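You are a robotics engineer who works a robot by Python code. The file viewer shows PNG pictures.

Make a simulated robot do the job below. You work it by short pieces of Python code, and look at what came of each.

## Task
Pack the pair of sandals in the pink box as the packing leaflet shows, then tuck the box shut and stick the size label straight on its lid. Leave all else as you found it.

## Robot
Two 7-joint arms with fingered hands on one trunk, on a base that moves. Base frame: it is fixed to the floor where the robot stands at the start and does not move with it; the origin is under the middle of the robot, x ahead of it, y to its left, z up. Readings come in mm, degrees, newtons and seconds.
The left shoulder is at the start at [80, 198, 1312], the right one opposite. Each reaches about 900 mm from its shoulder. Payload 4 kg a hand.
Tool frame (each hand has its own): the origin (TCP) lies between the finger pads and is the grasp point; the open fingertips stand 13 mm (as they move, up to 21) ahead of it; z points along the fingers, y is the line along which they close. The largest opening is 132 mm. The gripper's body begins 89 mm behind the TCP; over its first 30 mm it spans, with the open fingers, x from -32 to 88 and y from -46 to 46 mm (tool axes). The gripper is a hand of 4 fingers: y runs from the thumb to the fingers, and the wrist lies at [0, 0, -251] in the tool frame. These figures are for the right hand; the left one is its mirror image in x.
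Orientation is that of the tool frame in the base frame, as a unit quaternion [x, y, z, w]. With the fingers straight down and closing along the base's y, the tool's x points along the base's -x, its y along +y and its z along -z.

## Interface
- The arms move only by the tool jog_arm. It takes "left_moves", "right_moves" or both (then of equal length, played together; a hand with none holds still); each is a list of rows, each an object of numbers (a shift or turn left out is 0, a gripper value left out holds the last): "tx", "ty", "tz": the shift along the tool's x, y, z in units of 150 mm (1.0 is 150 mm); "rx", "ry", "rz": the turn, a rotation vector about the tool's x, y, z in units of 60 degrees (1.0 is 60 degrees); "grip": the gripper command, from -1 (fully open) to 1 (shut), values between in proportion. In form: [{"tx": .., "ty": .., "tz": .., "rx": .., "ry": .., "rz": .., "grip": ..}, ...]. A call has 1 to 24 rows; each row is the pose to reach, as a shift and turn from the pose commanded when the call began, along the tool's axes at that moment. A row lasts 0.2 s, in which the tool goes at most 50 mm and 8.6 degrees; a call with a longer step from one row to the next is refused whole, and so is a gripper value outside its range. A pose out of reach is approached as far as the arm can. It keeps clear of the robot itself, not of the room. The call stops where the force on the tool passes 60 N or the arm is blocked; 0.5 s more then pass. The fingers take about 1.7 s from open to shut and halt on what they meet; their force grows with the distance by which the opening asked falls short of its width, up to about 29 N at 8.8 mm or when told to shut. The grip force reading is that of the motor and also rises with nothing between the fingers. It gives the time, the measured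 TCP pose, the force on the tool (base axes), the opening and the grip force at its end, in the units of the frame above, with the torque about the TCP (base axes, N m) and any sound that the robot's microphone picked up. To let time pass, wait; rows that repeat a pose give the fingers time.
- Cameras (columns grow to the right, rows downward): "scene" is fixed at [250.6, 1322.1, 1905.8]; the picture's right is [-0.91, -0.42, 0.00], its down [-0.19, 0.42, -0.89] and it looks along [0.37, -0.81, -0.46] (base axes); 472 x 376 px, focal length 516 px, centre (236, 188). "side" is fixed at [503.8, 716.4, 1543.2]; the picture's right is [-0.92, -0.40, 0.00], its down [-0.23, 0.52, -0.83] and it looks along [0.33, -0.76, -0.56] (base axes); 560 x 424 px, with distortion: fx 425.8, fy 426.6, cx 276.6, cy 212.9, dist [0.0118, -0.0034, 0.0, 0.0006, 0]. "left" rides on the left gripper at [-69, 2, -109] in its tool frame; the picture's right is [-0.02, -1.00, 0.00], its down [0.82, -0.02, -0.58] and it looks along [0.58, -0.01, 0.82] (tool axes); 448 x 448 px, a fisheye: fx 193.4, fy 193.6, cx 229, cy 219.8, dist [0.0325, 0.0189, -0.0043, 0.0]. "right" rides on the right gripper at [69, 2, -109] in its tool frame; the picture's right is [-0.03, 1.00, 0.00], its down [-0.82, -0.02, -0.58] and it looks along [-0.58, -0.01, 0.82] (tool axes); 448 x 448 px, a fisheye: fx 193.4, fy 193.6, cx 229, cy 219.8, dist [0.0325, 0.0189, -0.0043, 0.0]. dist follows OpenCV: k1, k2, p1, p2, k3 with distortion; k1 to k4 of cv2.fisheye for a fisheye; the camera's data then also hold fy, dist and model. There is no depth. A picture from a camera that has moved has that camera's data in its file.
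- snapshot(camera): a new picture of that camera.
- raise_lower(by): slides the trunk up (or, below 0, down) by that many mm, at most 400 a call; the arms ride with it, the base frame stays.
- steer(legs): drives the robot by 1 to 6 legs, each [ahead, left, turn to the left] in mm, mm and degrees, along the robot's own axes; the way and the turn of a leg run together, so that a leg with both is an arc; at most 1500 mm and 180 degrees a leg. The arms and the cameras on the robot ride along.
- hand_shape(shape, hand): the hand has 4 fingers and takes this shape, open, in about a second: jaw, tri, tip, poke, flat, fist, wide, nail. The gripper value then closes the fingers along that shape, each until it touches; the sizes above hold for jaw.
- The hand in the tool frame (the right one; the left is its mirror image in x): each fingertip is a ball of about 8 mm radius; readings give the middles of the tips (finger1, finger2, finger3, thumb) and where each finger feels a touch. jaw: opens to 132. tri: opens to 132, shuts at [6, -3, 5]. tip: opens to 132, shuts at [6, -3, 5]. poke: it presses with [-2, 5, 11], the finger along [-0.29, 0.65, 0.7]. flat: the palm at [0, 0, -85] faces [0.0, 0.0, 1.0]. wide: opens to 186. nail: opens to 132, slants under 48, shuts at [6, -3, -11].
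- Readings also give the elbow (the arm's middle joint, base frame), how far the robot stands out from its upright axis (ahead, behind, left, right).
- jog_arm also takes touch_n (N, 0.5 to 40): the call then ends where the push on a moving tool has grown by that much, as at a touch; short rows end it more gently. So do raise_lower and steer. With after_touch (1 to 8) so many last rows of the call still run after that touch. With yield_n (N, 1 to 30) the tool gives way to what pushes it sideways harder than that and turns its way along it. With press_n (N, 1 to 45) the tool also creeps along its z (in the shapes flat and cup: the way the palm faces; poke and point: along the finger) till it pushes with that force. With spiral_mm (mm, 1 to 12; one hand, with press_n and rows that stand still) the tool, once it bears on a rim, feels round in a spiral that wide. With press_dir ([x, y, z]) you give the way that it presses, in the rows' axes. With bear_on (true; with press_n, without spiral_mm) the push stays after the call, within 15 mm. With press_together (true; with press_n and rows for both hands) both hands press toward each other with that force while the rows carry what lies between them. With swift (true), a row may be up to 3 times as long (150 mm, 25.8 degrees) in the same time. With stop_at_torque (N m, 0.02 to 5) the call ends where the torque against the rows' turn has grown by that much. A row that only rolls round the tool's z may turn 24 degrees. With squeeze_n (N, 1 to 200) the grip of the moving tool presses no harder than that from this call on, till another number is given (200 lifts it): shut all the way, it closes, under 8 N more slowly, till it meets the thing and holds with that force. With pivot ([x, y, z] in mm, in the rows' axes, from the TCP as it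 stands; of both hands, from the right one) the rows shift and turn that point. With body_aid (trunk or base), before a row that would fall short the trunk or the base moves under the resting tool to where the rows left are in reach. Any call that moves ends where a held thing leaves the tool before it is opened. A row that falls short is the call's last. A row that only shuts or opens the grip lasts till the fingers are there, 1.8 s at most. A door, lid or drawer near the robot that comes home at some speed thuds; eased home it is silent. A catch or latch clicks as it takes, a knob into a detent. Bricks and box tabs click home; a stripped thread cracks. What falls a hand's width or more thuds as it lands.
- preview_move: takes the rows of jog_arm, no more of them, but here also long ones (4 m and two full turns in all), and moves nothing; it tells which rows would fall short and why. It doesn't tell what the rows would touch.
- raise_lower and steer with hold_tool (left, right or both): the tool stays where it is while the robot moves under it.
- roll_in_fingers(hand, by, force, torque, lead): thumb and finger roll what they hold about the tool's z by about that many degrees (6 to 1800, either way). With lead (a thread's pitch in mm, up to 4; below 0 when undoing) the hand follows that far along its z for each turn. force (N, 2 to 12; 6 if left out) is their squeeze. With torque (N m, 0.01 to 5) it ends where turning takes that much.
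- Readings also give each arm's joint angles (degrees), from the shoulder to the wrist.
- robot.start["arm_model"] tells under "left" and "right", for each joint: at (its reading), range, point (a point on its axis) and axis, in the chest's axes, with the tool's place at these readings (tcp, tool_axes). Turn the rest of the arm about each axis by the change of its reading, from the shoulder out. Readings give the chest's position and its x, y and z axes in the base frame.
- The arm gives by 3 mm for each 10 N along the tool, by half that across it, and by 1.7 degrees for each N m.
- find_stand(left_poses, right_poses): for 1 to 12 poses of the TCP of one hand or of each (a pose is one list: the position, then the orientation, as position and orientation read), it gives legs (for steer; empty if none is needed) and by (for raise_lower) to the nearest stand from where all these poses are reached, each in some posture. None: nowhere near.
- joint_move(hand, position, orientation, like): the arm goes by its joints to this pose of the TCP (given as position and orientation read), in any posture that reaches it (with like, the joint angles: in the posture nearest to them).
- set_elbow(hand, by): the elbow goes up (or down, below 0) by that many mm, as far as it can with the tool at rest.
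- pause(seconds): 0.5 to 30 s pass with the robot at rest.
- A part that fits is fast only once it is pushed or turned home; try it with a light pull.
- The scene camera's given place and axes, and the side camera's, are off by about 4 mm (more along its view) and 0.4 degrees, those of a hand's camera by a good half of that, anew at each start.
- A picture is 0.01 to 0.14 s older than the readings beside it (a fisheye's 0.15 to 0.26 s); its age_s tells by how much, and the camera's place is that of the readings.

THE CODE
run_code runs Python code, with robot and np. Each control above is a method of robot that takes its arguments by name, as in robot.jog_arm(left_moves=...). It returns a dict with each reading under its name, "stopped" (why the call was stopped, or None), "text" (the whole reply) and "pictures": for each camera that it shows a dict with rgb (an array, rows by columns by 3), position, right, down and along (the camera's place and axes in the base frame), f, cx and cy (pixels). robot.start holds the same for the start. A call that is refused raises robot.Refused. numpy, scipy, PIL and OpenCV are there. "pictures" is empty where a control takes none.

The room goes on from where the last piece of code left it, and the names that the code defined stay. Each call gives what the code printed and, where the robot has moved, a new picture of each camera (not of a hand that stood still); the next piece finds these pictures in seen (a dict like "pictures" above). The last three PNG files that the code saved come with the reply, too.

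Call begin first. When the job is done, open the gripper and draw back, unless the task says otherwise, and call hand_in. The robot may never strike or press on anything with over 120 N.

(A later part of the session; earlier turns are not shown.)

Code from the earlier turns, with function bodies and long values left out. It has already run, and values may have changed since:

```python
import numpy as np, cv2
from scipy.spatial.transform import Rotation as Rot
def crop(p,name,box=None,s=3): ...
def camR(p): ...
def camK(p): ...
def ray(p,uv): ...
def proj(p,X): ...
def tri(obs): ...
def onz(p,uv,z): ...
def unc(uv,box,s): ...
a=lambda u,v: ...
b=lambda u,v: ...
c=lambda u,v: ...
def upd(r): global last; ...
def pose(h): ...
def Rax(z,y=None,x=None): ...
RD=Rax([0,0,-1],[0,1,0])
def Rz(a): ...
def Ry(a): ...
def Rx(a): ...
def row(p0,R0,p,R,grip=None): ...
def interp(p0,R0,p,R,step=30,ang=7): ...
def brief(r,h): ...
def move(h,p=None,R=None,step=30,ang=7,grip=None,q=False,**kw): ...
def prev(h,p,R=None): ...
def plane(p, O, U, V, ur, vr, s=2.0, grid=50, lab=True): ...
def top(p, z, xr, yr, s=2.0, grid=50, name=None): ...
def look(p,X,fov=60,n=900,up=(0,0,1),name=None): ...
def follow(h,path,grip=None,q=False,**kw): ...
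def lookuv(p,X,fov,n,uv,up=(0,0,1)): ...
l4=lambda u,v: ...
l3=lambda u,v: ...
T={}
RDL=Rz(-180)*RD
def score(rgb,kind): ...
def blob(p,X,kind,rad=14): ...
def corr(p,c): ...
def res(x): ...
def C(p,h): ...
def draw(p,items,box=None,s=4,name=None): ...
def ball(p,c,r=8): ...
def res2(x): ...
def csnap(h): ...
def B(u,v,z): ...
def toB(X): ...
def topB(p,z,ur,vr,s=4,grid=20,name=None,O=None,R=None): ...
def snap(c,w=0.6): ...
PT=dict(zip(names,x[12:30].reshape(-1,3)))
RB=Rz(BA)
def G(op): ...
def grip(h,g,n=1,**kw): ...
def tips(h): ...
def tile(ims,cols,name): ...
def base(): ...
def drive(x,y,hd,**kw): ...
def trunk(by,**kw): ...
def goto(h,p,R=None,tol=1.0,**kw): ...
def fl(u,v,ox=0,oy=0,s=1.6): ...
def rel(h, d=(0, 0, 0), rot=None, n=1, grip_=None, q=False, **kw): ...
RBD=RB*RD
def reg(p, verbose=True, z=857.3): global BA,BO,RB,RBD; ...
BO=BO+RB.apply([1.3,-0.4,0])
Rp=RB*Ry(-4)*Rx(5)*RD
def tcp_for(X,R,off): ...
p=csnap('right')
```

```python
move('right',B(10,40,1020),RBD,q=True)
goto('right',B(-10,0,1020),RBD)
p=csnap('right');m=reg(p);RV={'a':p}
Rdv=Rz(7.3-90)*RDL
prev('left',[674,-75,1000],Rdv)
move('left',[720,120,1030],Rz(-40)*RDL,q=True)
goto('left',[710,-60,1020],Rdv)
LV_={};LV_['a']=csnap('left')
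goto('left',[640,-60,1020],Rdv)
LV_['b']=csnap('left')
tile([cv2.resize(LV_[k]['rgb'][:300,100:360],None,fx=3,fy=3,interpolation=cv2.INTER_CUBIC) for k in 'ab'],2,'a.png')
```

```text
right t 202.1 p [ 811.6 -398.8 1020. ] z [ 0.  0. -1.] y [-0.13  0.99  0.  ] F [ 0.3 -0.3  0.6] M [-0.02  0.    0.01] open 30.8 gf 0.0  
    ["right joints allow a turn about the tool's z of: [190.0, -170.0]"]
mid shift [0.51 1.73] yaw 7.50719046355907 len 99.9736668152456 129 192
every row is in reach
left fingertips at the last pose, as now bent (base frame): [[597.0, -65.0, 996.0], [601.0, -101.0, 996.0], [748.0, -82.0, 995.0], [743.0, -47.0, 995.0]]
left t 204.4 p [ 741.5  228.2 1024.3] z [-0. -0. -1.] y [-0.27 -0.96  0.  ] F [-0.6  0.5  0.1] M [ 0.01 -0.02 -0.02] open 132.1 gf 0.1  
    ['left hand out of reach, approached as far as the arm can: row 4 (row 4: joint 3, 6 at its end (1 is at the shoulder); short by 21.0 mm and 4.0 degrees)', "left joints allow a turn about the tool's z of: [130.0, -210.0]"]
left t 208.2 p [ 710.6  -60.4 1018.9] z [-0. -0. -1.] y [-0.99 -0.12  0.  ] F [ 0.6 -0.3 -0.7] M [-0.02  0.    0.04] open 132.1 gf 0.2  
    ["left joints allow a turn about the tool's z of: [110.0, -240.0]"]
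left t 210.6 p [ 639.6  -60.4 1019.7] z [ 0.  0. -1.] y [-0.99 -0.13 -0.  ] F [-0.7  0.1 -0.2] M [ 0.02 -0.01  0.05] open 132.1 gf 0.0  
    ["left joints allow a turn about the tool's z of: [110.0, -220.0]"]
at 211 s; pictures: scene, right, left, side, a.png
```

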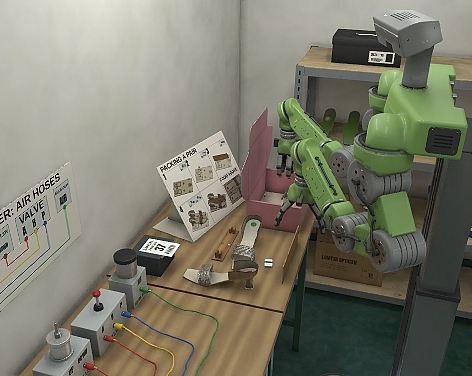

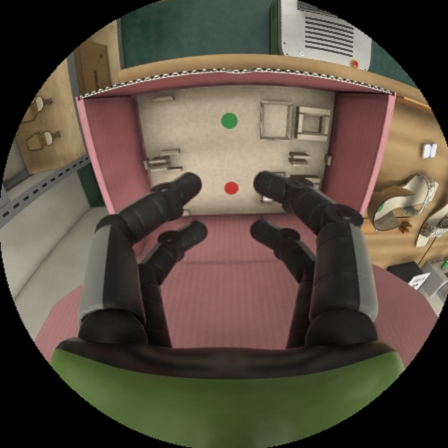

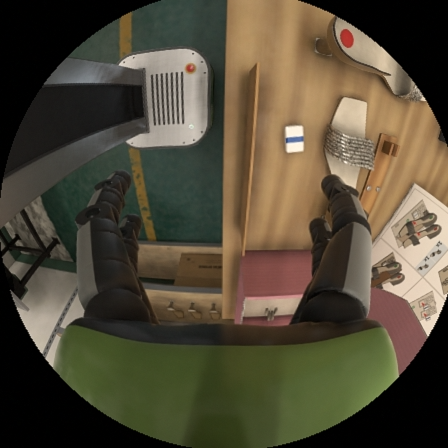

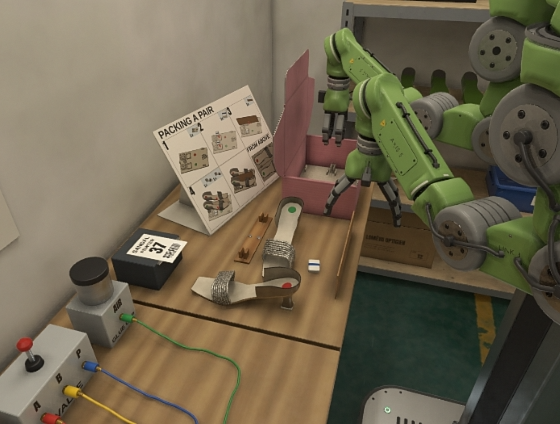

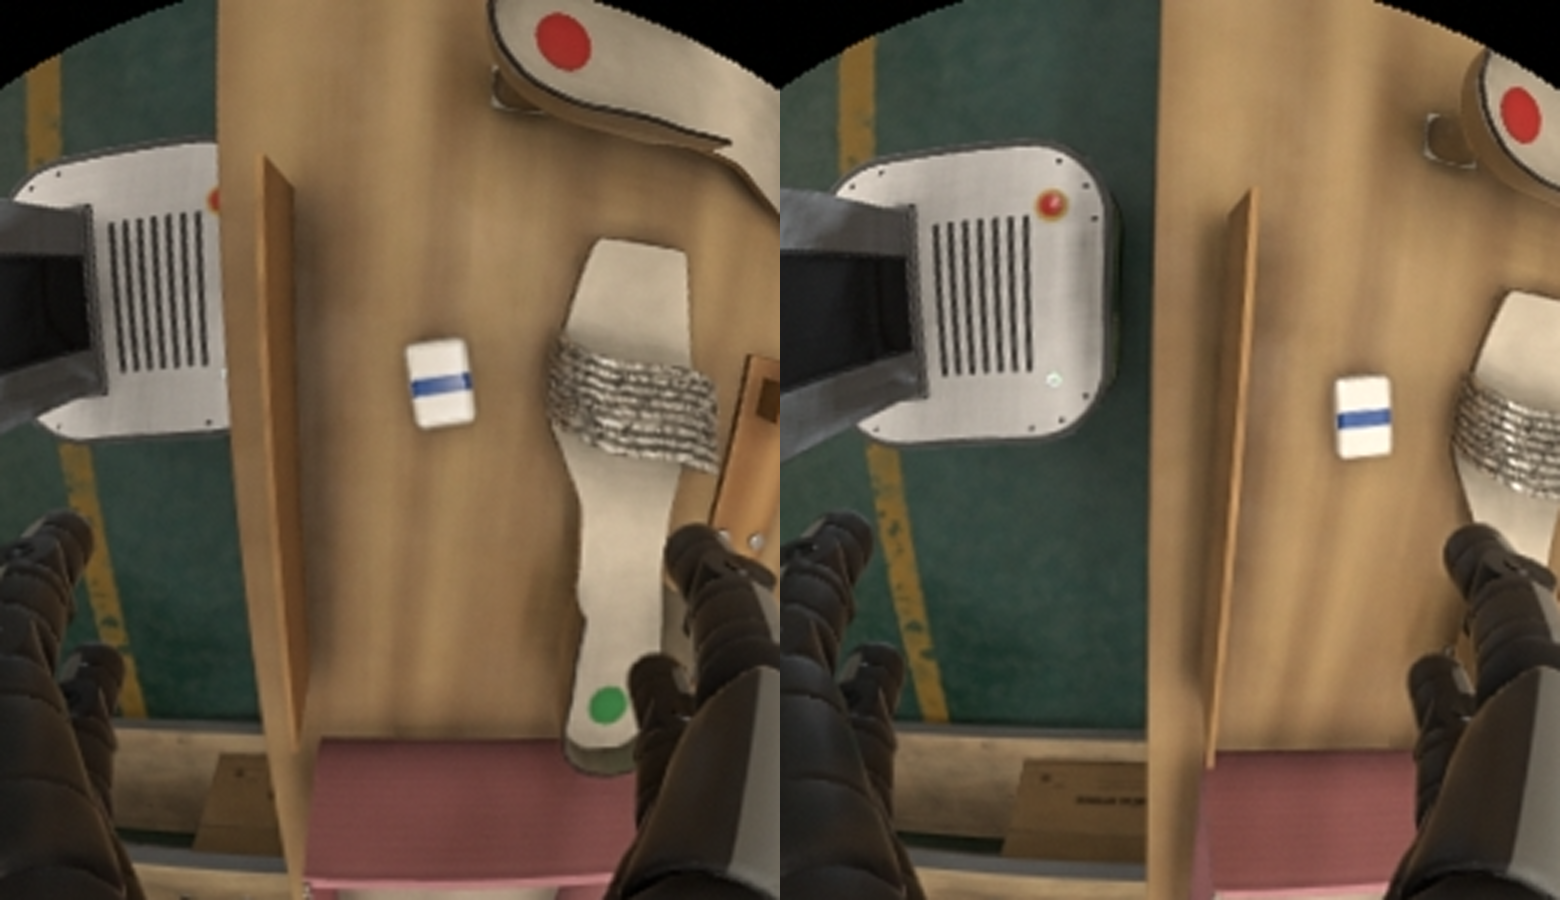

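```python
A_=lambda u,v:(LV_['a'],unc((u,v),(100,0),3))
B_=lambda u,v:(LV_['b'],unc((u-780,v),(100,0),3))
for n,o in dict(topL=[A_(265,156),B_(1254,188)],botL=[A_(293,188),B_(1231,215)],topR=[A_(295,750),B_(1211,768)]).items():
    T['d'+n],e=tri(o);print(n,T['d'+n],e)
for z in(851,):print(onz(*A_(293,188),z),onz(*B_(1231,215),z),onz(*A_(305,675),z))
for z in(911,916,921):print(z,onz(*A_(265,156),z),onz(*B_(1254,188),z),onz(*A_(295,750),z),onz(*B_(1211,768),z))
for k in 'ab':
    for nm,kind in(('p1','b'),('sr','r'),('sg','g')):
        b_=blob(LV_[k],PT[nm],kind)
        if b_:print(k,nm,onz(LV_[k],b_[1:3],PT[nm][2])-PT[nm])
```

```text
topL [654.2   49.61 913.84] [0.75 0.75]
botL [654.13  49.27 847.14] [0.28 0.28]
topR [ 686.97 -200.25  922.88] [0.92 0.92]
[654.76  48.37 851.  ] [653.8   48.96 851.  ] [ 685.14 -206.88  851.  ]
911 [653.62  49.43 911.  ] [654.55  50.96 911.  ] [ 686.28 -210.75  911.  ] [ 690.44 -213.43  911.  ]
916 [654.69  48.39 916.  ] [653.98  49.93 916.  ] [ 686.59 -205.78  916.  ] [ 689.05 -208.44  916.  ]
921 [655.75  47.35 921.  ] [653.41  48.91 921.  ] [ 686.91 -200.82  921.  ] [ 687.66 -203.44  921.  ]
a p1 [-5.76 -2.29  0.  ]
a sr [-1.15 -0.73  0.  ]
a sg [-0.37 -1.31  0.  ]
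b p1 [-1.07 -0.43  0.  ]
b sr [-0.21  1.13  0.  ]
at 211 s; pictures: none, as the robot has not moved
```

```python
grip('left',G(30),2)
dc=np.array([670.5,-78,0])
goto('left',dc+[0,0,950],Rdv,step=15)
p=csnap('left')
topB(p,916,(-30,30),(-140,140),4.5,10,'a.png',O=pose('left')[0],R=Rz(7.3))
print(Rz(-7.3).apply(p['position']-pose('left')[0]))
```

```text
left t 214.5 p [ 640.3  -60.1 1018.8] z [ 0.  0. -1.] y [-0.99 -0.13 -0.  ] F [ 0.3 -0.1 -0.1] M [ 0.01  0.04 -0.03] open 30.0 gf 0.0  
    ["left joints allow a turn about the tool's z of: [110.0, -220.0]"]
  tips [[-18.4, 23.2, 4.5], [18.1, 22.8, 5.0], [17.7, -22.7, 5.3], [-18.3, -22.8, 4.9]] []
left t 217.1 p [672.  -78.1 950.5] z [ 0.  0. -1.] y [-0.99 -0.13 -0.  ] F [-0.4 -0.3  0.5] M [-0.03 -0.01  0.  ] open 30.2 gf 0.1  
    ["left joints allow a turn about the tool's z of: [110.0, -250.0]"]
[ -3.75  67.   108.44]
at 218 s; pictures: scene, left, side, a.png
```

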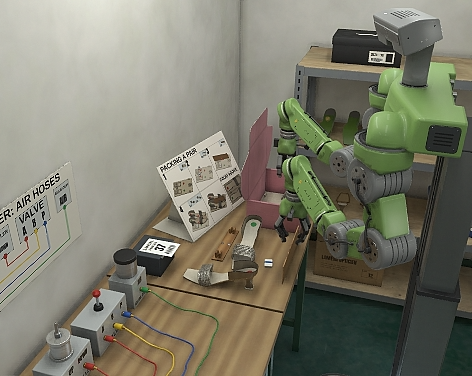

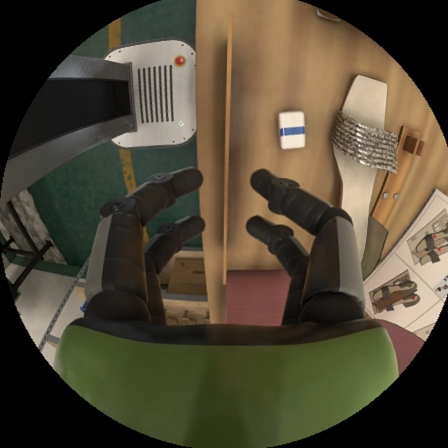

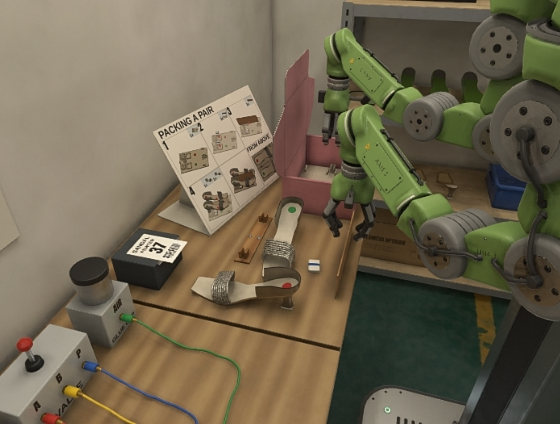

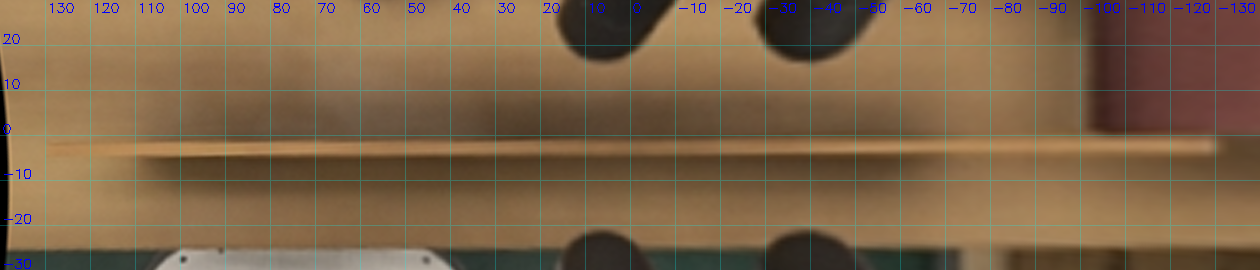

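```python
rel('left',[0,0,-46],n=5)
grip('left',G(12),2,squeeze_n=5)
grip('left',1,2,squeeze_n=5)
grip('left',1,2,squeeze_n=14)
Zdg=pose('left')[0][2]
rel('left',[0,0,30],n=4)
p=csnap('left')
topB(p,947,(-30,30),(-140,140),4.5,10,'a.png',O=pose('left')[0],R=Rz(7.3))
```

```text
left t 219.1 p [671.8 -77.7 905.3] z [-0.  0. -1.] y [-0.99 -0.13 -0.  ] F [-0.3  1.1  0.2] M [ 0.02  0.   -0.02] open 30.2 gf 0.0  
    ["left joints allow a turn about the tool's z of: [110.0, -260.0]"]
left t 220.8 p [671.6 -77.7 905.4] z [ 0.  0. -1.] y [-0.99 -0.13 -0.  ] F [-0.5  1.2  0.3] M [-0.02  0.    0.  ] open 12.9 gf 0.0  
    ["left joints allow a turn about the tool's z of: [110.0, -260.0]"]
  tips [[-18.5, 13.7, 4.4], [18.3, 13.1, 5.2], [17.7, -14.1, 4.9], [-17.6, -13.9, 5.2]] []
left t 222.1 p [671.7 -77.8 905.3] z [ 0.  0. -1.] y [-0.99 -0.13 -0.  ] F [0.2 1.  0.6] M [-0.04  0.01  0.02] open 1.2 gf 5.2  
    ['left_touch: [[-17.8, 0.5, 4.6], [18.4, 1.2, 4.5], [18.0, -2.0, 6.1], [-18.3, -2.1, 4.3]]', "left joints allow a turn about the tool's z of: [110.0, -260.0]"]
  tips [[-18.1, 6.1, 4.5], [18.6, 6.7, 4.8], [17.6, -8.5, 5.2], [-18.4, -8.4, 5.2]] [('left_touch', [[-17.8, 0.5, 4.6], [18.4, 1.2, 4.5], [18.0, -2.0, 6.1], [-18.3, -2.1, 4.3]])]
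left t 222.8 p [671.7 -77.7 905.3] z [ 0.  0. -1.] y [-0.99 -0.13 -0.  ] F [-0.3  0.1  0.7] M [-0.02  0.02 -0.01] open 0.4 gf 13.7  
    ['left_touch: [[-18.4, 1.0, 4.9], [18.3, 0.6, 5.1], [18.1, -2.3, 5.6], [-18.6, -1.9, 4.2]]', "left joints allow a turn about the tool's z of: [110.0, -260.0]"]
  tips [[-18.1, 6.1, 4.5], [17.6, 6.2, 4.3], [17.6, -7.6, 4.4], [-17.8, -7.5, 4.1]] [('left_touch', [[-18.4, 1.0, 4.9], [18.3, 0.6, 5.1], [18.1, -2.3, 5.6], [-18.6, -1.9, 4.2]])]
left t 224.2 p [670.7 -77.2 935. ] z [ 0.  0. -1.] y [-0.99 -0.12 -0.  ] F [0.1 0.8 0.2] M [ 0.03  0.   -0.04] open 0.3 gf 13.8  
    ['left_touch: [[-18.3, 0.7, 5.3], [18.4, 0.6, 5.2], [17.5, -2.2, 4.7], [-17.4, -2.0, 3.4]]', "left joints allow a turn about the tool's z of: [110.0, -250.0]"]
at 225 s; pictures: scene, left, side, a.png
```

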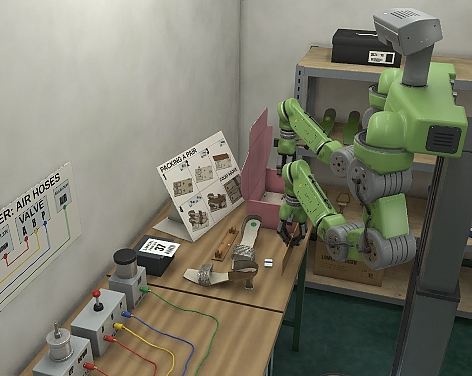

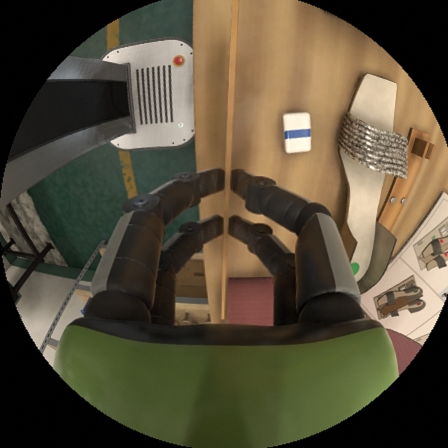

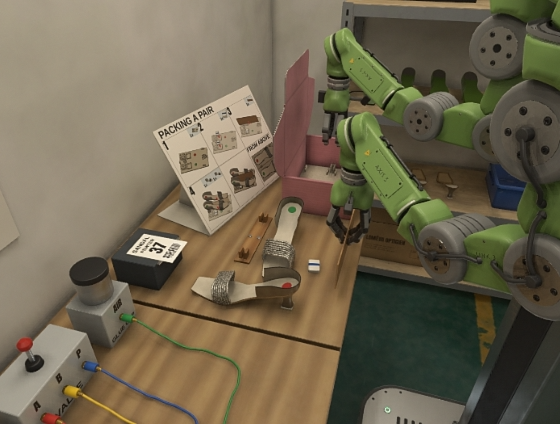

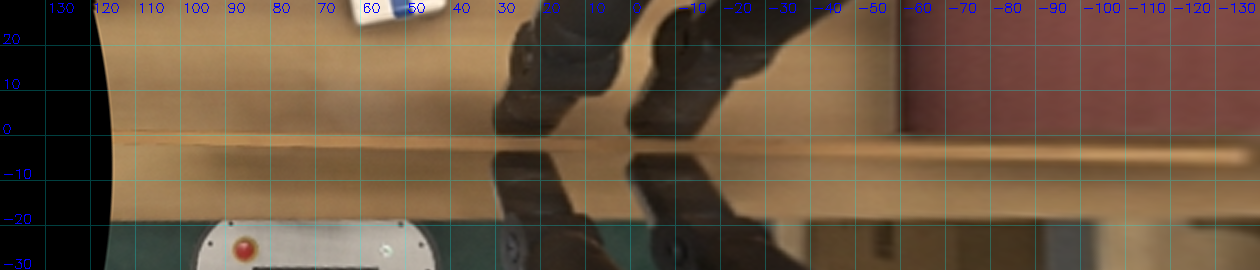

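```python
trunk(45)
move('left',[700,-60,1015],Rdv,q=True,step=20)
move('left',[760,300,1015],Rdv,step=25)
Rs1=Rz(18)*RD   # closing across the short side needs tool y at heading 18 deg
Rs1=Rz(18-90)*RD
print(Rs1.as_matrix())
prev('right',[733,-29,1000],Rs1)
Rs1b=Rz(108)*RD
prev('right',[733,-29,1000],Rs1b)
```

```text
trunk [333.6, -22.5, 1398.6] None
left t 231.0 p [ 758.7  302.1 1014.5] z [-0. -0. -1.] y [-0.99 -0.13  0.  ] F [-0.4  0.4  0.3] M [ 0.01 -0.03  0.01] open 0.6 gf 14.0  
    ['left_touch: [[-18.0, 0.6, 5.8], [19.5, 1.0, 5.3], [18.7, -2.5, 4.9], [-18.3, -1.4, 4.5]]', "left joints allow a turn about the tool's z of: [50.0, -310.0]"]
[[-0.31  0.95  0.  ]
 [ 0.95  0.31  0.  ]
 [ 0.    0.   -1.  ]]
every row is in reach
right fingertips at the last pose, as now bent (base frame): [[748.0, -5.0, 996.0], [758.0, -40.0, 996.0], [715.0, -54.0, 996.0], [703.0, -20.0, 995.0]]
every row is in reach
right fingertips at the last pose, as now bent (base frame): [[714.0, -54.0, 996.0], [704.0, -20.0, 996.0], [747.0, -5.0, 996.0], [759.0, -39.0, 995.0]]
at 231 s; pictures: scene, right, left, side
```

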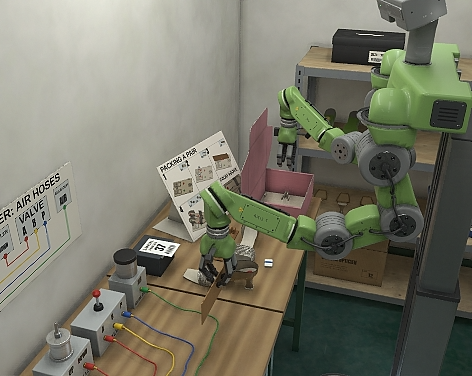

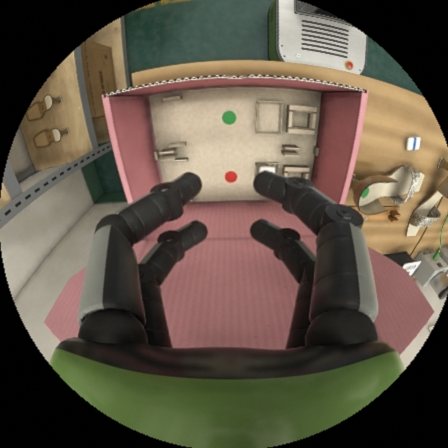

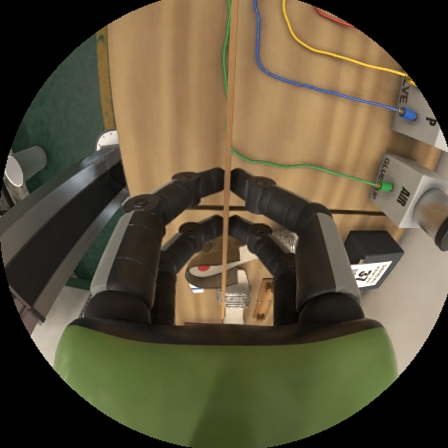

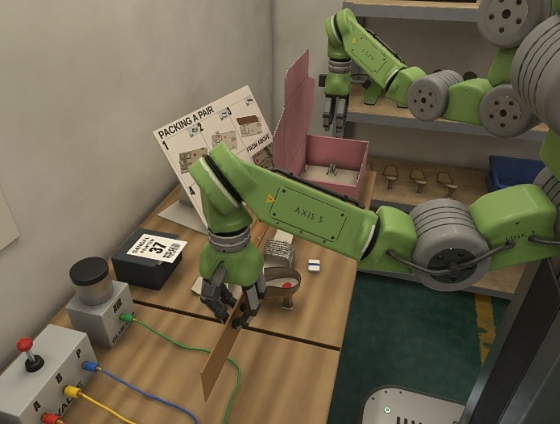

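```python
move('right',[760,-330,1040],Rz(30)*RD,q=True)
move('right',[750,-80,1020],Rs1b,q=True)
grip('right',G(35),2)
goto('right',[732,-29.5,915],Rs1b,step=20)
p=csnap('right')
topB(p,862,(-50,50),(-60,60),7,10,'a.png',O=pose('right')[0],R=Rz(108))
print(Rz(-108).apply(p['position']-pose('right')[0]))
```

```text
right t 234.1 p [ 757.9 -272.  1035. ] z [-0. -0. -1.] y [-0.74  0.67 -0.  ] F [-0.8 -0.4  0. ] M [ 0.02  0.01 -0.02] open 30.8 gf 0.0 STOP: stopped in row 5 (right hand): the arm was blocked (arm near the robot's body); the commanded pose is now the measured one
    ['left_touch: [[-17.4, 1.0, 5.2], [18.5, 0.4, 4.5], [18.1, -2.4, 5.6], [-17.8, -1.8, 4.2]]', "right hand out of reach, approached as far as the arm can: row 5 (row 5: the arm would meet the robot's body; short by 19.0 mm and 6.0 degrees)", "right joints allow a turn about the tool's z of: [210.0, 0.0]", 'stops so far: 1', "stopped in row 5 (right hand): the arm was blocked (arm near the robot's body); the commanded pose is now the measured one"]
right t 234.9 p [ 757.8 -271.7 1035.4] z [-0.01 -0.   -1.  ] y [-0.74  0.67  0.  ] F [ 0.3 -0.2 -1.2] M [0.03 0.02 0.  ] open 35.7 gf 0.1  
    ['left_touch: [[-17.8, 0.3, 4.4], [18.1, 1.9, 4.8], [18.7, -1.1, 4.5], [-18.5, -2.7, 3.6]]', "right joints allow a turn about the tool's z of: [210.0, 0.0]", 'stops so far: 1']
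  tips [[18.0, 25.7, 5.6], [-18.2, 25.5, 5.0], [-17.8, -25.0, 4.6], [18.5, -26.1, 5.0]] [('left_touch', [[-17.8, 0.3, 4.4], [18.1, 1.9, 4.8], [18.7, -1.1, 4.5], [-18.5, -2.7, 3.6]])]
right t 235.9 p [ 754.7 -248.8 1024.4] z [-0.01 -0.   -1.  ] y [-0.8   0.59  0.  ] F [-0.3  0.   0.1] M [ 0.02 -0.01  0.  ] open 35.7 gf 0.0 STOP: stopped in row 3 (right hand): the arm was blocked (arm near the robot's body); the commanded pose is now the measured one
    ['left_touch: [[-16.9, 1.7, 5.0], [18.4, 0.8, 4.2], [17.6, -1.9, 5.6], [-17.4, -2.1, 3.8]]', "right joints allow a turn about the tool's z of: [210.0, 0.0]", 'stops so far: 2', "stopped in row 3 (right hand): the arm was blocked (arm near the robot's body); the commanded pose is now the measured one"]
[-36.04  55.76 105.53]
at 236 s; pictures: scene, right, side, a.png
```

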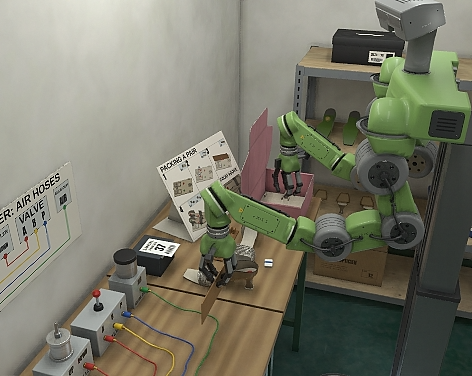

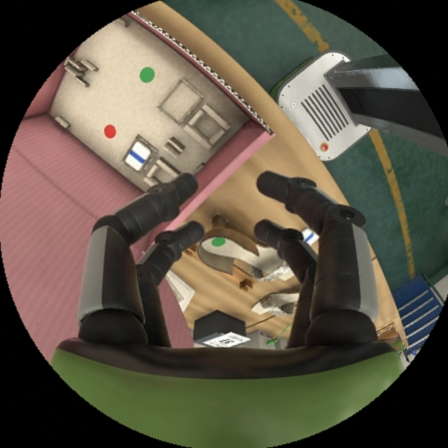

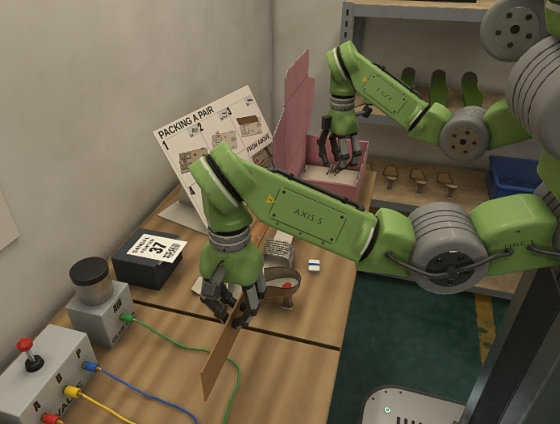

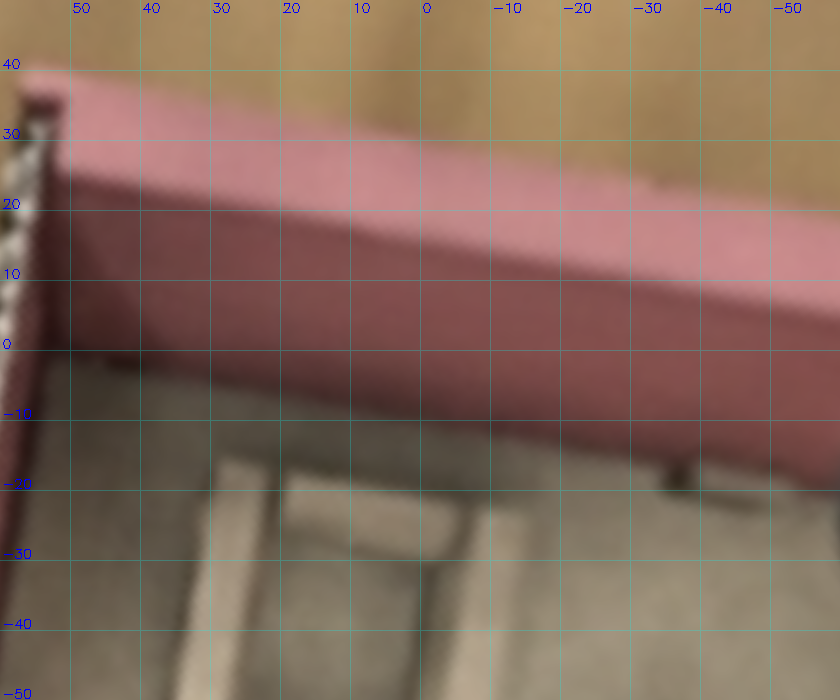

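```python
class Halt(Exception): pass
def chk(r,kw):
    if (r['stopped'] and not ('touch_n' in kw and 'as was asked' in r['stopped'])) or 'out of reach' in r['text']:
        raise Halt(r['stopped'] or [l for l in r['text'].split('\n') if 'out of reach' in l])
def brief(r,h):
    p,R=pose(h);M=R.as_matrix()
    print(h,'p',p,'z',M[:,2],'y',M[:,1],'F',np.array(r[h+'_ft_force']),'M',np.array(r[h+'_moment']),'open',r[h+'_opening'],'gf',r[h+'_grip_force'],('STOP: '+r['stopped'][:110]) if r['stopped'] else '')
    if r.get(h+'_touch'): print('    touch',r[h+'_touch'])
    ex=[l for l in r['text'].split('\n') if not any(l.startswith(k) for k in('t:','left_','right_','trunk travel','robot x','stands out','chest ','at ','left joints','right joints','stops so far','stopped in','taken'))]
    if ex: print('   ',ex)
def follow(h,path,grip=None,q=False,**kw):
    while path:
        p0,R0=pose(h)
        ch,path=path[:24],path[24:]
        r=upd(robot.jog_arm(**{h+'_moves':[row(p0,R0,a,b,grip) for a,b in ch]},**kw))
        if r['stopped'] or 'out of reach' in r['text']: q=False;break
    if not q: brief(r,h)
    chk(r,kw)
    return r
def rel(h,d=(0,0,0),rot=None,n=1,grip_=None,q=False,**kw):
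    p0,R0=pose(h);R1=R0 if rot is None else rot*R0
    rows=[row(p0,R0,p0+np.array(d,float)*i/n,R0*Rot.from_rotvec((R0.inv()*R1).as_rotvec()*i/n),grip_) for i in range(1,n+1)]
    r=upd(robot.jog_arm(**{h+'_moves':rows},**kw))
    if not q or r['stopped']:brief(r,h)
    chk(r,kw)
    return r
def grip(h,g,n=2,**kw):
    r=upd(robot.jog_arm(**{h+'_moves':[{'grip':float(g)}]*n},**kw));brief(r,h);return r
drive(245,-30,6.8)
move('right',[720,-160,1030],Rz(60)*RD)
move('right',[732,-40,1000],Rs1b)
goto('right',[732,-29.5,915],Rs1b,step=20)
p=csnap('right')
topB(p,862,(-50,50),(-60,60),7,10,'a.png',O=pose('right')[0],R=Rz(108))
print(Rz(-108).apply(p['position']-pose('right')[0]))
```

```text
base [244.1 -28.3   7.1] None chest [243.1, -32.3, 1389.3]
right p [ 723.  -159.1 1029.9] z [-0. -0. -1.] y [-0.87  0.5   0.  ] F [ 0.3 -0.4 -0.7] M [ 0.03 -0.03 -0.01] open 35.7 gf 0.1 
right p [732.4 -41.7 999.6] z [ 0.  0. -1.] y [-0.95 -0.31 -0.  ] F [-0.4 -1.1  0.6] M [-0.02  0.01  0.03] open 35.7 gf 0.0 
right p [730.9 -30.4 916.2] z [-0.  0. -1.] y [-0.95 -0.32  0.  ] F [-0.8  0.2 -0.7] M [0.   0.   0.02] open 35.7 gf 0.0 
[-66.86   2.69 103.66]
at 245 s; pictures: scene, right, left, side, a.png
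```

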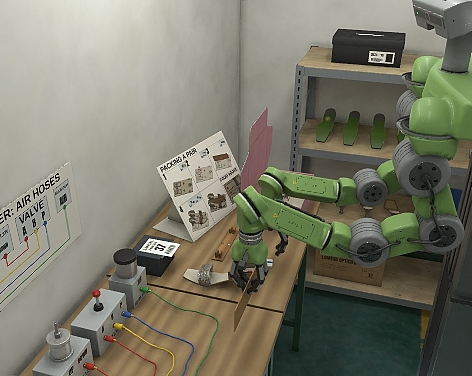

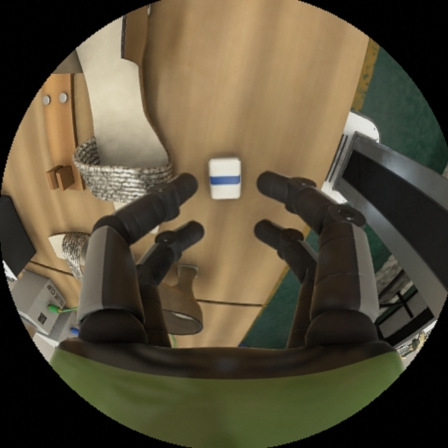

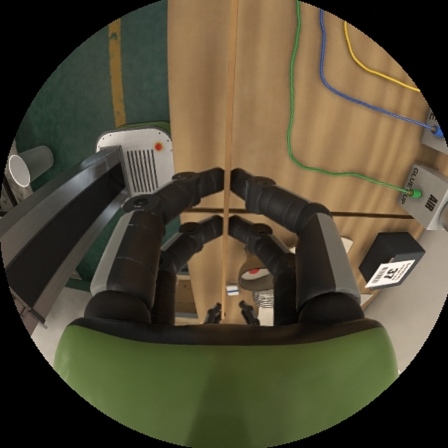

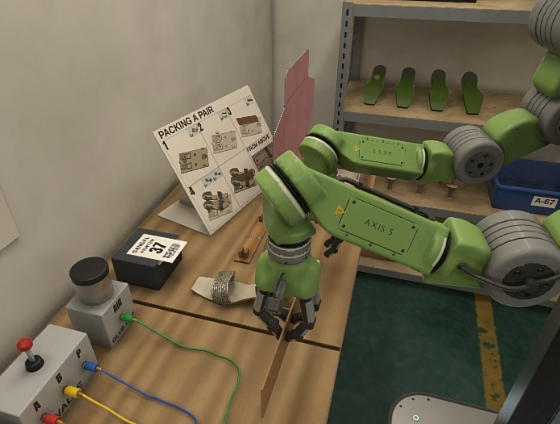

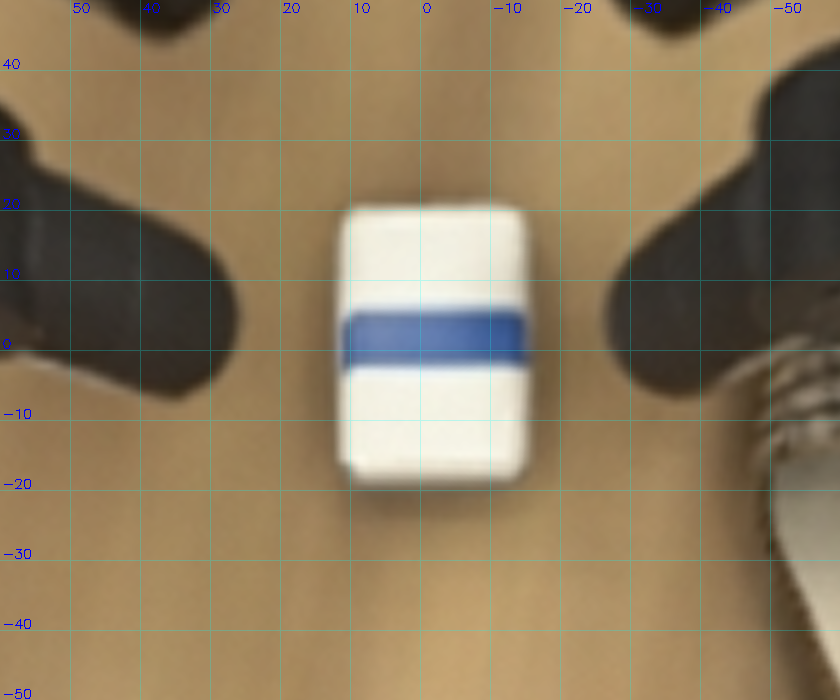

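```python
rel('right',Rz(108).apply([1.4,-0.5,-38]),n=4,q=True)
rel('right',[0,0,-16],n=8,touch_n=3)
```

```text
right p [732.6 -28.1 863.8] z [-0.01  0.   -1.  ] y [-0.95 -0.32  0.01] F [-0.7 -0.4  0.7] M [0.   0.02 0.02] open 35.9 gf 0.0 STOP: stopped in row 8 (right hand): the force on the tool changed by as much as was asked; the commanded pose now l
at 249 s; pictures: scene, right, side
```

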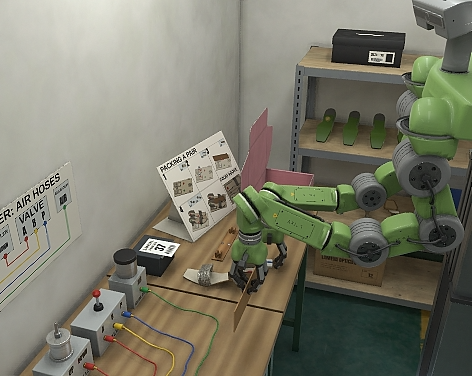

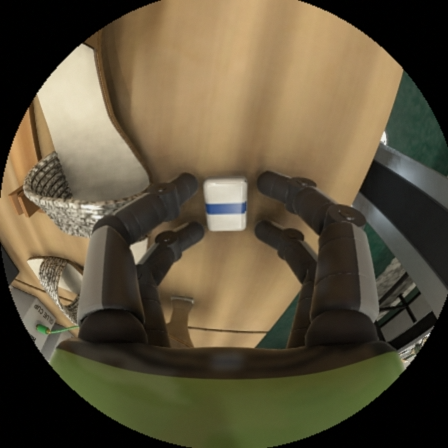

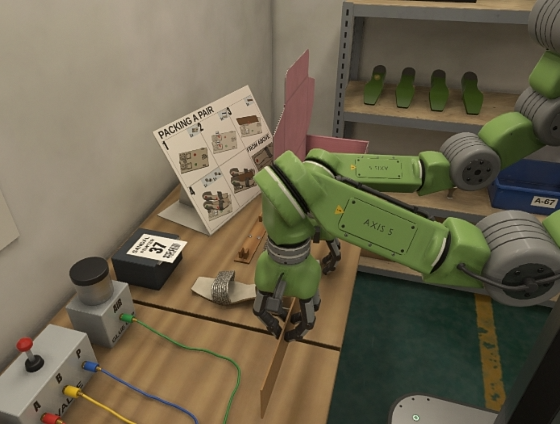

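```python
rel('right',Rz(108).apply([-1.2,-1.0,0.8]),q=True)
grip('right',1,2,squeeze_n=6)
rel('right',[0,0,24],n=4)
crop(csnap('right'),'a.png',(150,140,310,280),5)
move('right',[732,-40,1010],Rs1b,q=True,step=20)
move('right',[745,-200,1020],Rz(60)*RD,q=True)
goto('right',B(-25,0,1010),RBD)
p=csnap('right');m=reg(p)
topB(p,857.3,(-110,110),(-140,160),4,name='b.png')
```

```text
right p [732.1 -27.9 864.2] z [-0.01  0.   -1.  ] y [-0.95 -0.32  0.01] F [-0.2  0.   0.1] M [0.   0.   0.04] open 24.7 gf 5.8 
    touch [[18.8, 15.3, 5.0], [-17.8, 14.3, 4.6], [-19.2, -13.7, 5.1], [17.7, -12.7, 5.1]]
right p [732.1 -28.8 889.2] z [-0.  0. -1.] y [-0.95 -0.32  0.  ] F [-0.2 -0.7 -0.5] M [-0.01 -0.04 -0.01] open 24.7 gf 5.8 
    touch [[19.0, 14.8, 5.0], [-18.1, 14.1, 4.8], [-19.2, -13.8, 5.2], [18.9, -12.6, 5.2]]
right p [ 797.1 -402.  1011.1] z [ 0.  0. -1.] y [-0.13  0.99  0.  ] F [0.1 0.6 1.1] M [-0.01 -0.01  0.02] open 24.7 gf 5.9 
    touch [[18.3, 14.5, 6.2], [-17.8, 13.7, 5.2], [-18.8, -14.2, 4.5], [17.8, -13.4, 5.4]]
dots not found None (np.float64(1.7116522060785024), np.float64(229.198648489484), np.float64(131.78777664351375), np.int64(195))
at 260 s; pictures: scene, right, side, a.png, b.png
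```

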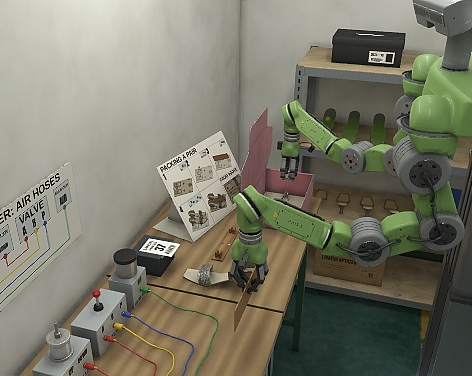

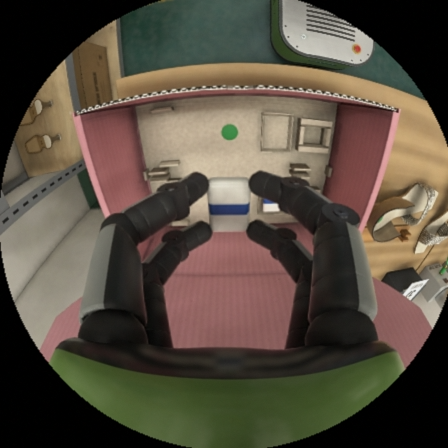

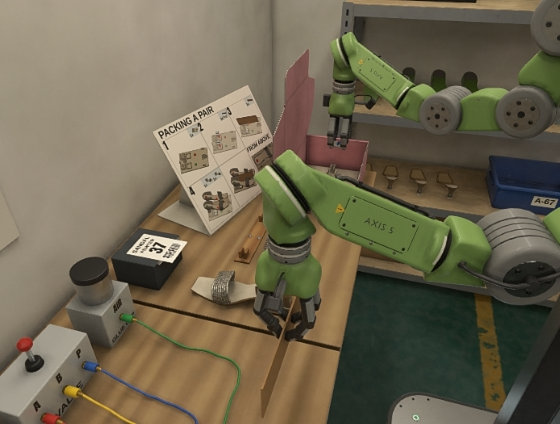

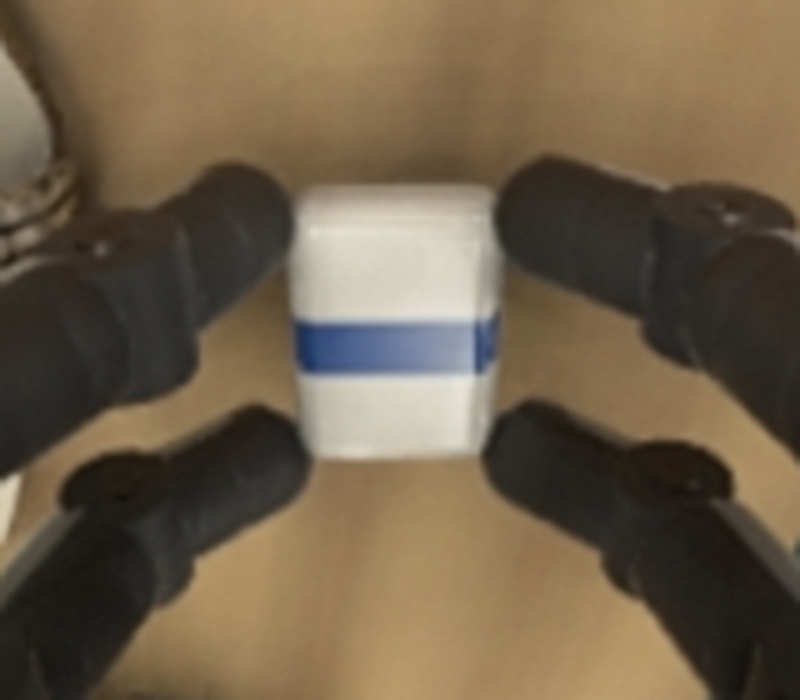

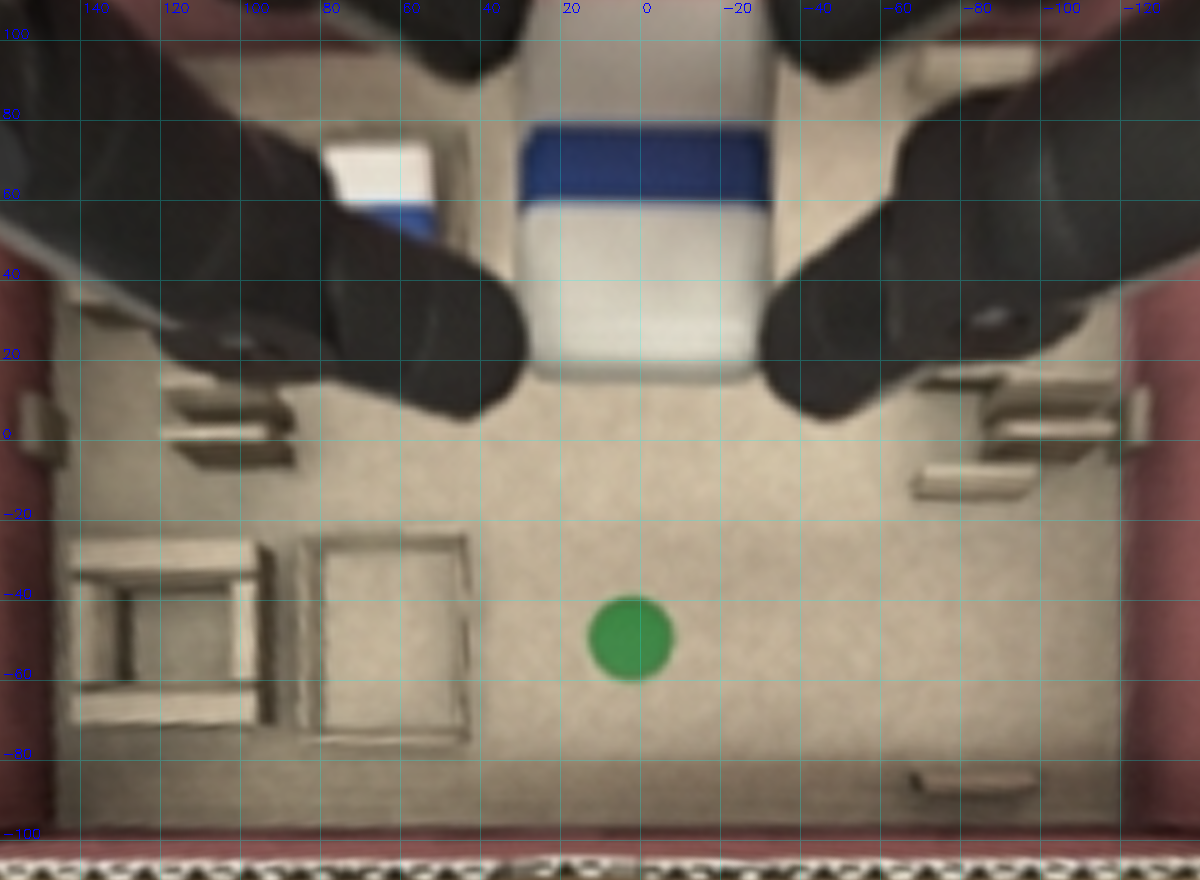

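```python
BO=BO+RB.apply([0.2,2.1,0])
Rp=RB*Ry(6)*Rx(5)*RD
goto('right',tcp_for(B(-50,60.5,950),Rp,[0,0.3,10]),Rp,step=15)
rel('right',[0,0,-65],n=10,touch_n=3)
p=csnap('right')
topB(p,857.3,(-100,10),(10,120),7,10,name='a.png')
print(toB(p['position']),toB(pose('right')[0]+pose('right')[1].apply([0,0.3,15])))
crop(snap('side',0),'b.png',(260,60,420,240),5)
```

```text
right p [ 765.7 -343.3  960.4] z [-0.11  0.08 -0.99] y [-0.12  0.99  0.09] F [ 0.1 -0.4 -0.1] M [0.   0.   0.01] open 24.7 gf 6.3 
    touch [[19.0, 14.4, 4.6], [-19.2, 13.8, 4.6], [-18.4, -14.1, 5.0], [18.0, -12.4, 5.4]]
right p [ 767.1 -343.9  896. ] z [-0.11  0.08 -0.99] y [-0.12  0.99  0.09] F [ 0.8 -0.6 -0.7] M [-0.02 -0.02  0.  ] open 24.7 gf 6.2 
    touch [[19.3, 15.5, 5.4], [-18.4, 14.1, 5.5], [-18.4, -13.7, 4.8], [17.8, -12.6, 4.8]]
[-104.72   53.36 1004.72] [-49.23  60.46 881.27]
at 267 s; pictures: scene, right, side, a.png, b.png
```

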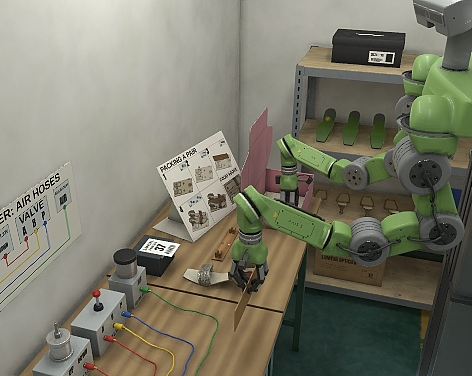

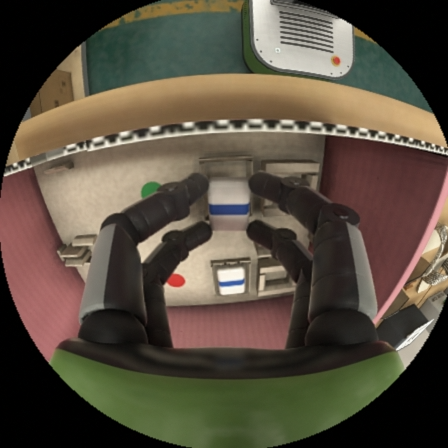

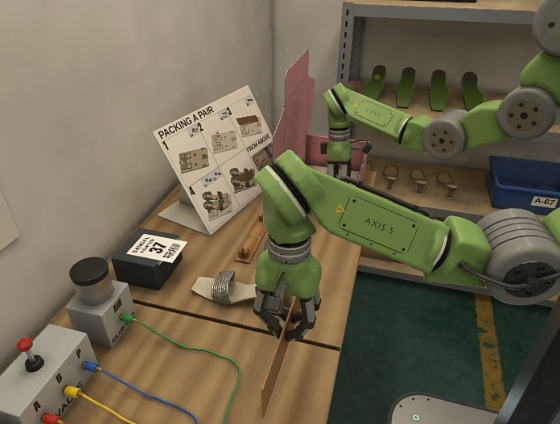

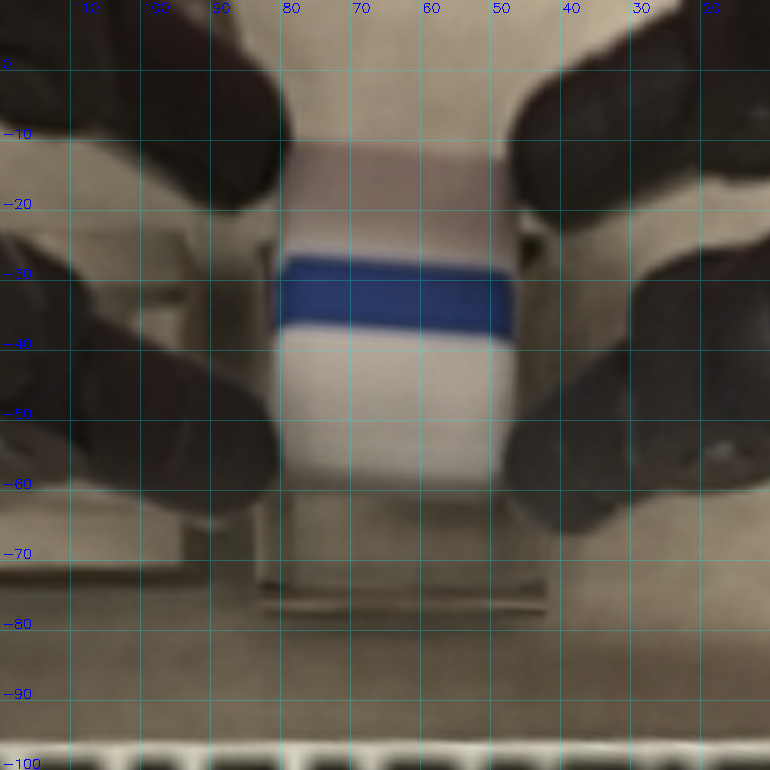

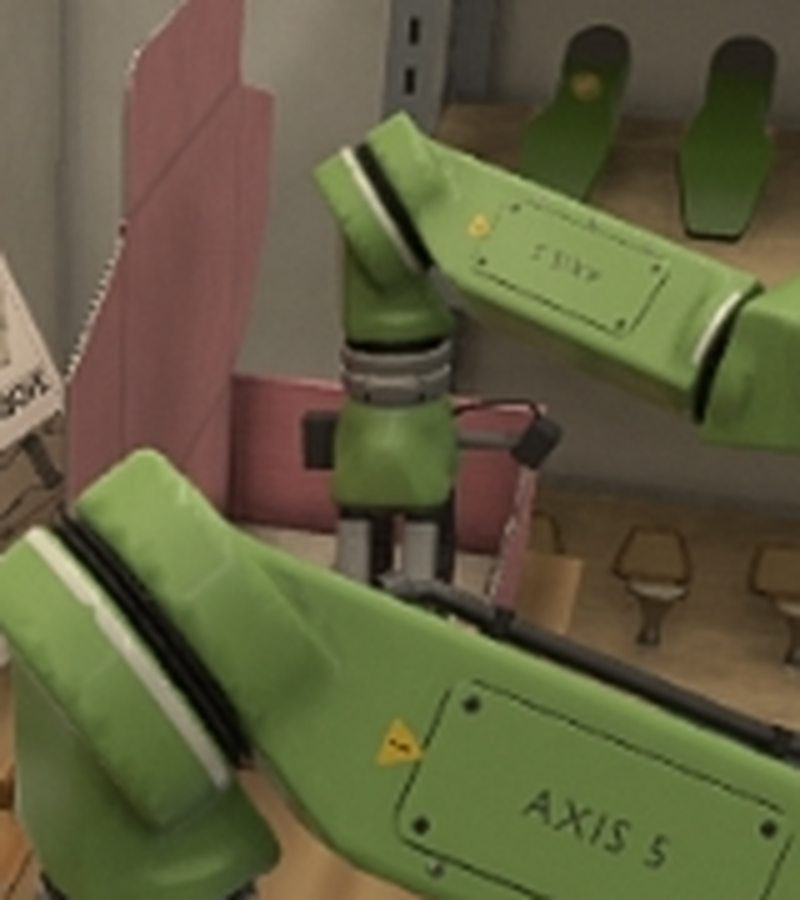

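```python
rel('right',RB.apply([0,-0.4,-10]),n=2,q=True)
r=rel('right',[0,0,-12],n=12,touch_n=2.5)
print(toB(pose('right')[0]+pose('right')[1].apply([0,0.3,15])))
rel('right',[0,0,2],q=True)
grip('right',G(30),2)
rel('right',RB.apply([2,0,30]),n=4)
p=csnap('right')
topB(p,862,(-100,10),(10,120),7,10,name='a.png')
```

```text
right p [ 765.9 -344.9  881.2] z [-0.11  0.08 -0.99] y [-0.12  0.99  0.09] F [0.2 0.6 0.4] M [ 0.03 -0.02  0.01] open 24.3 gf 6.5 STOP: stopped in row 8 (right hand): the force on the tool changed by as much as was asked; the commanded pose now l
    touch [[19.2, 14.3, 5.1], [-18.1, 14.3, 4.9], [-18.7, -13.4, 5.4], [17.8, -13.5, 5.1]]
[-50.36  59.5  866.37]
right p [ 767.1 -344.9  881.4] z [-0.11  0.08 -0.99] y [-0.12  0.99  0.09] F [ 0.   0.7 -0.2] M [ 0.01  0.   -0.03] open 29.5 gf 0.2 
right p [ 768.2 -344.   911.6] z [-0.11  0.08 -0.99] y [-0.12  0.99  0.09] F [ 0.3 -0.3 -0.3] M [-0.01 -0.01  0.01] open 30.5 gf 0.0
at 274 s; pictures: scene, right, side, a.png
```

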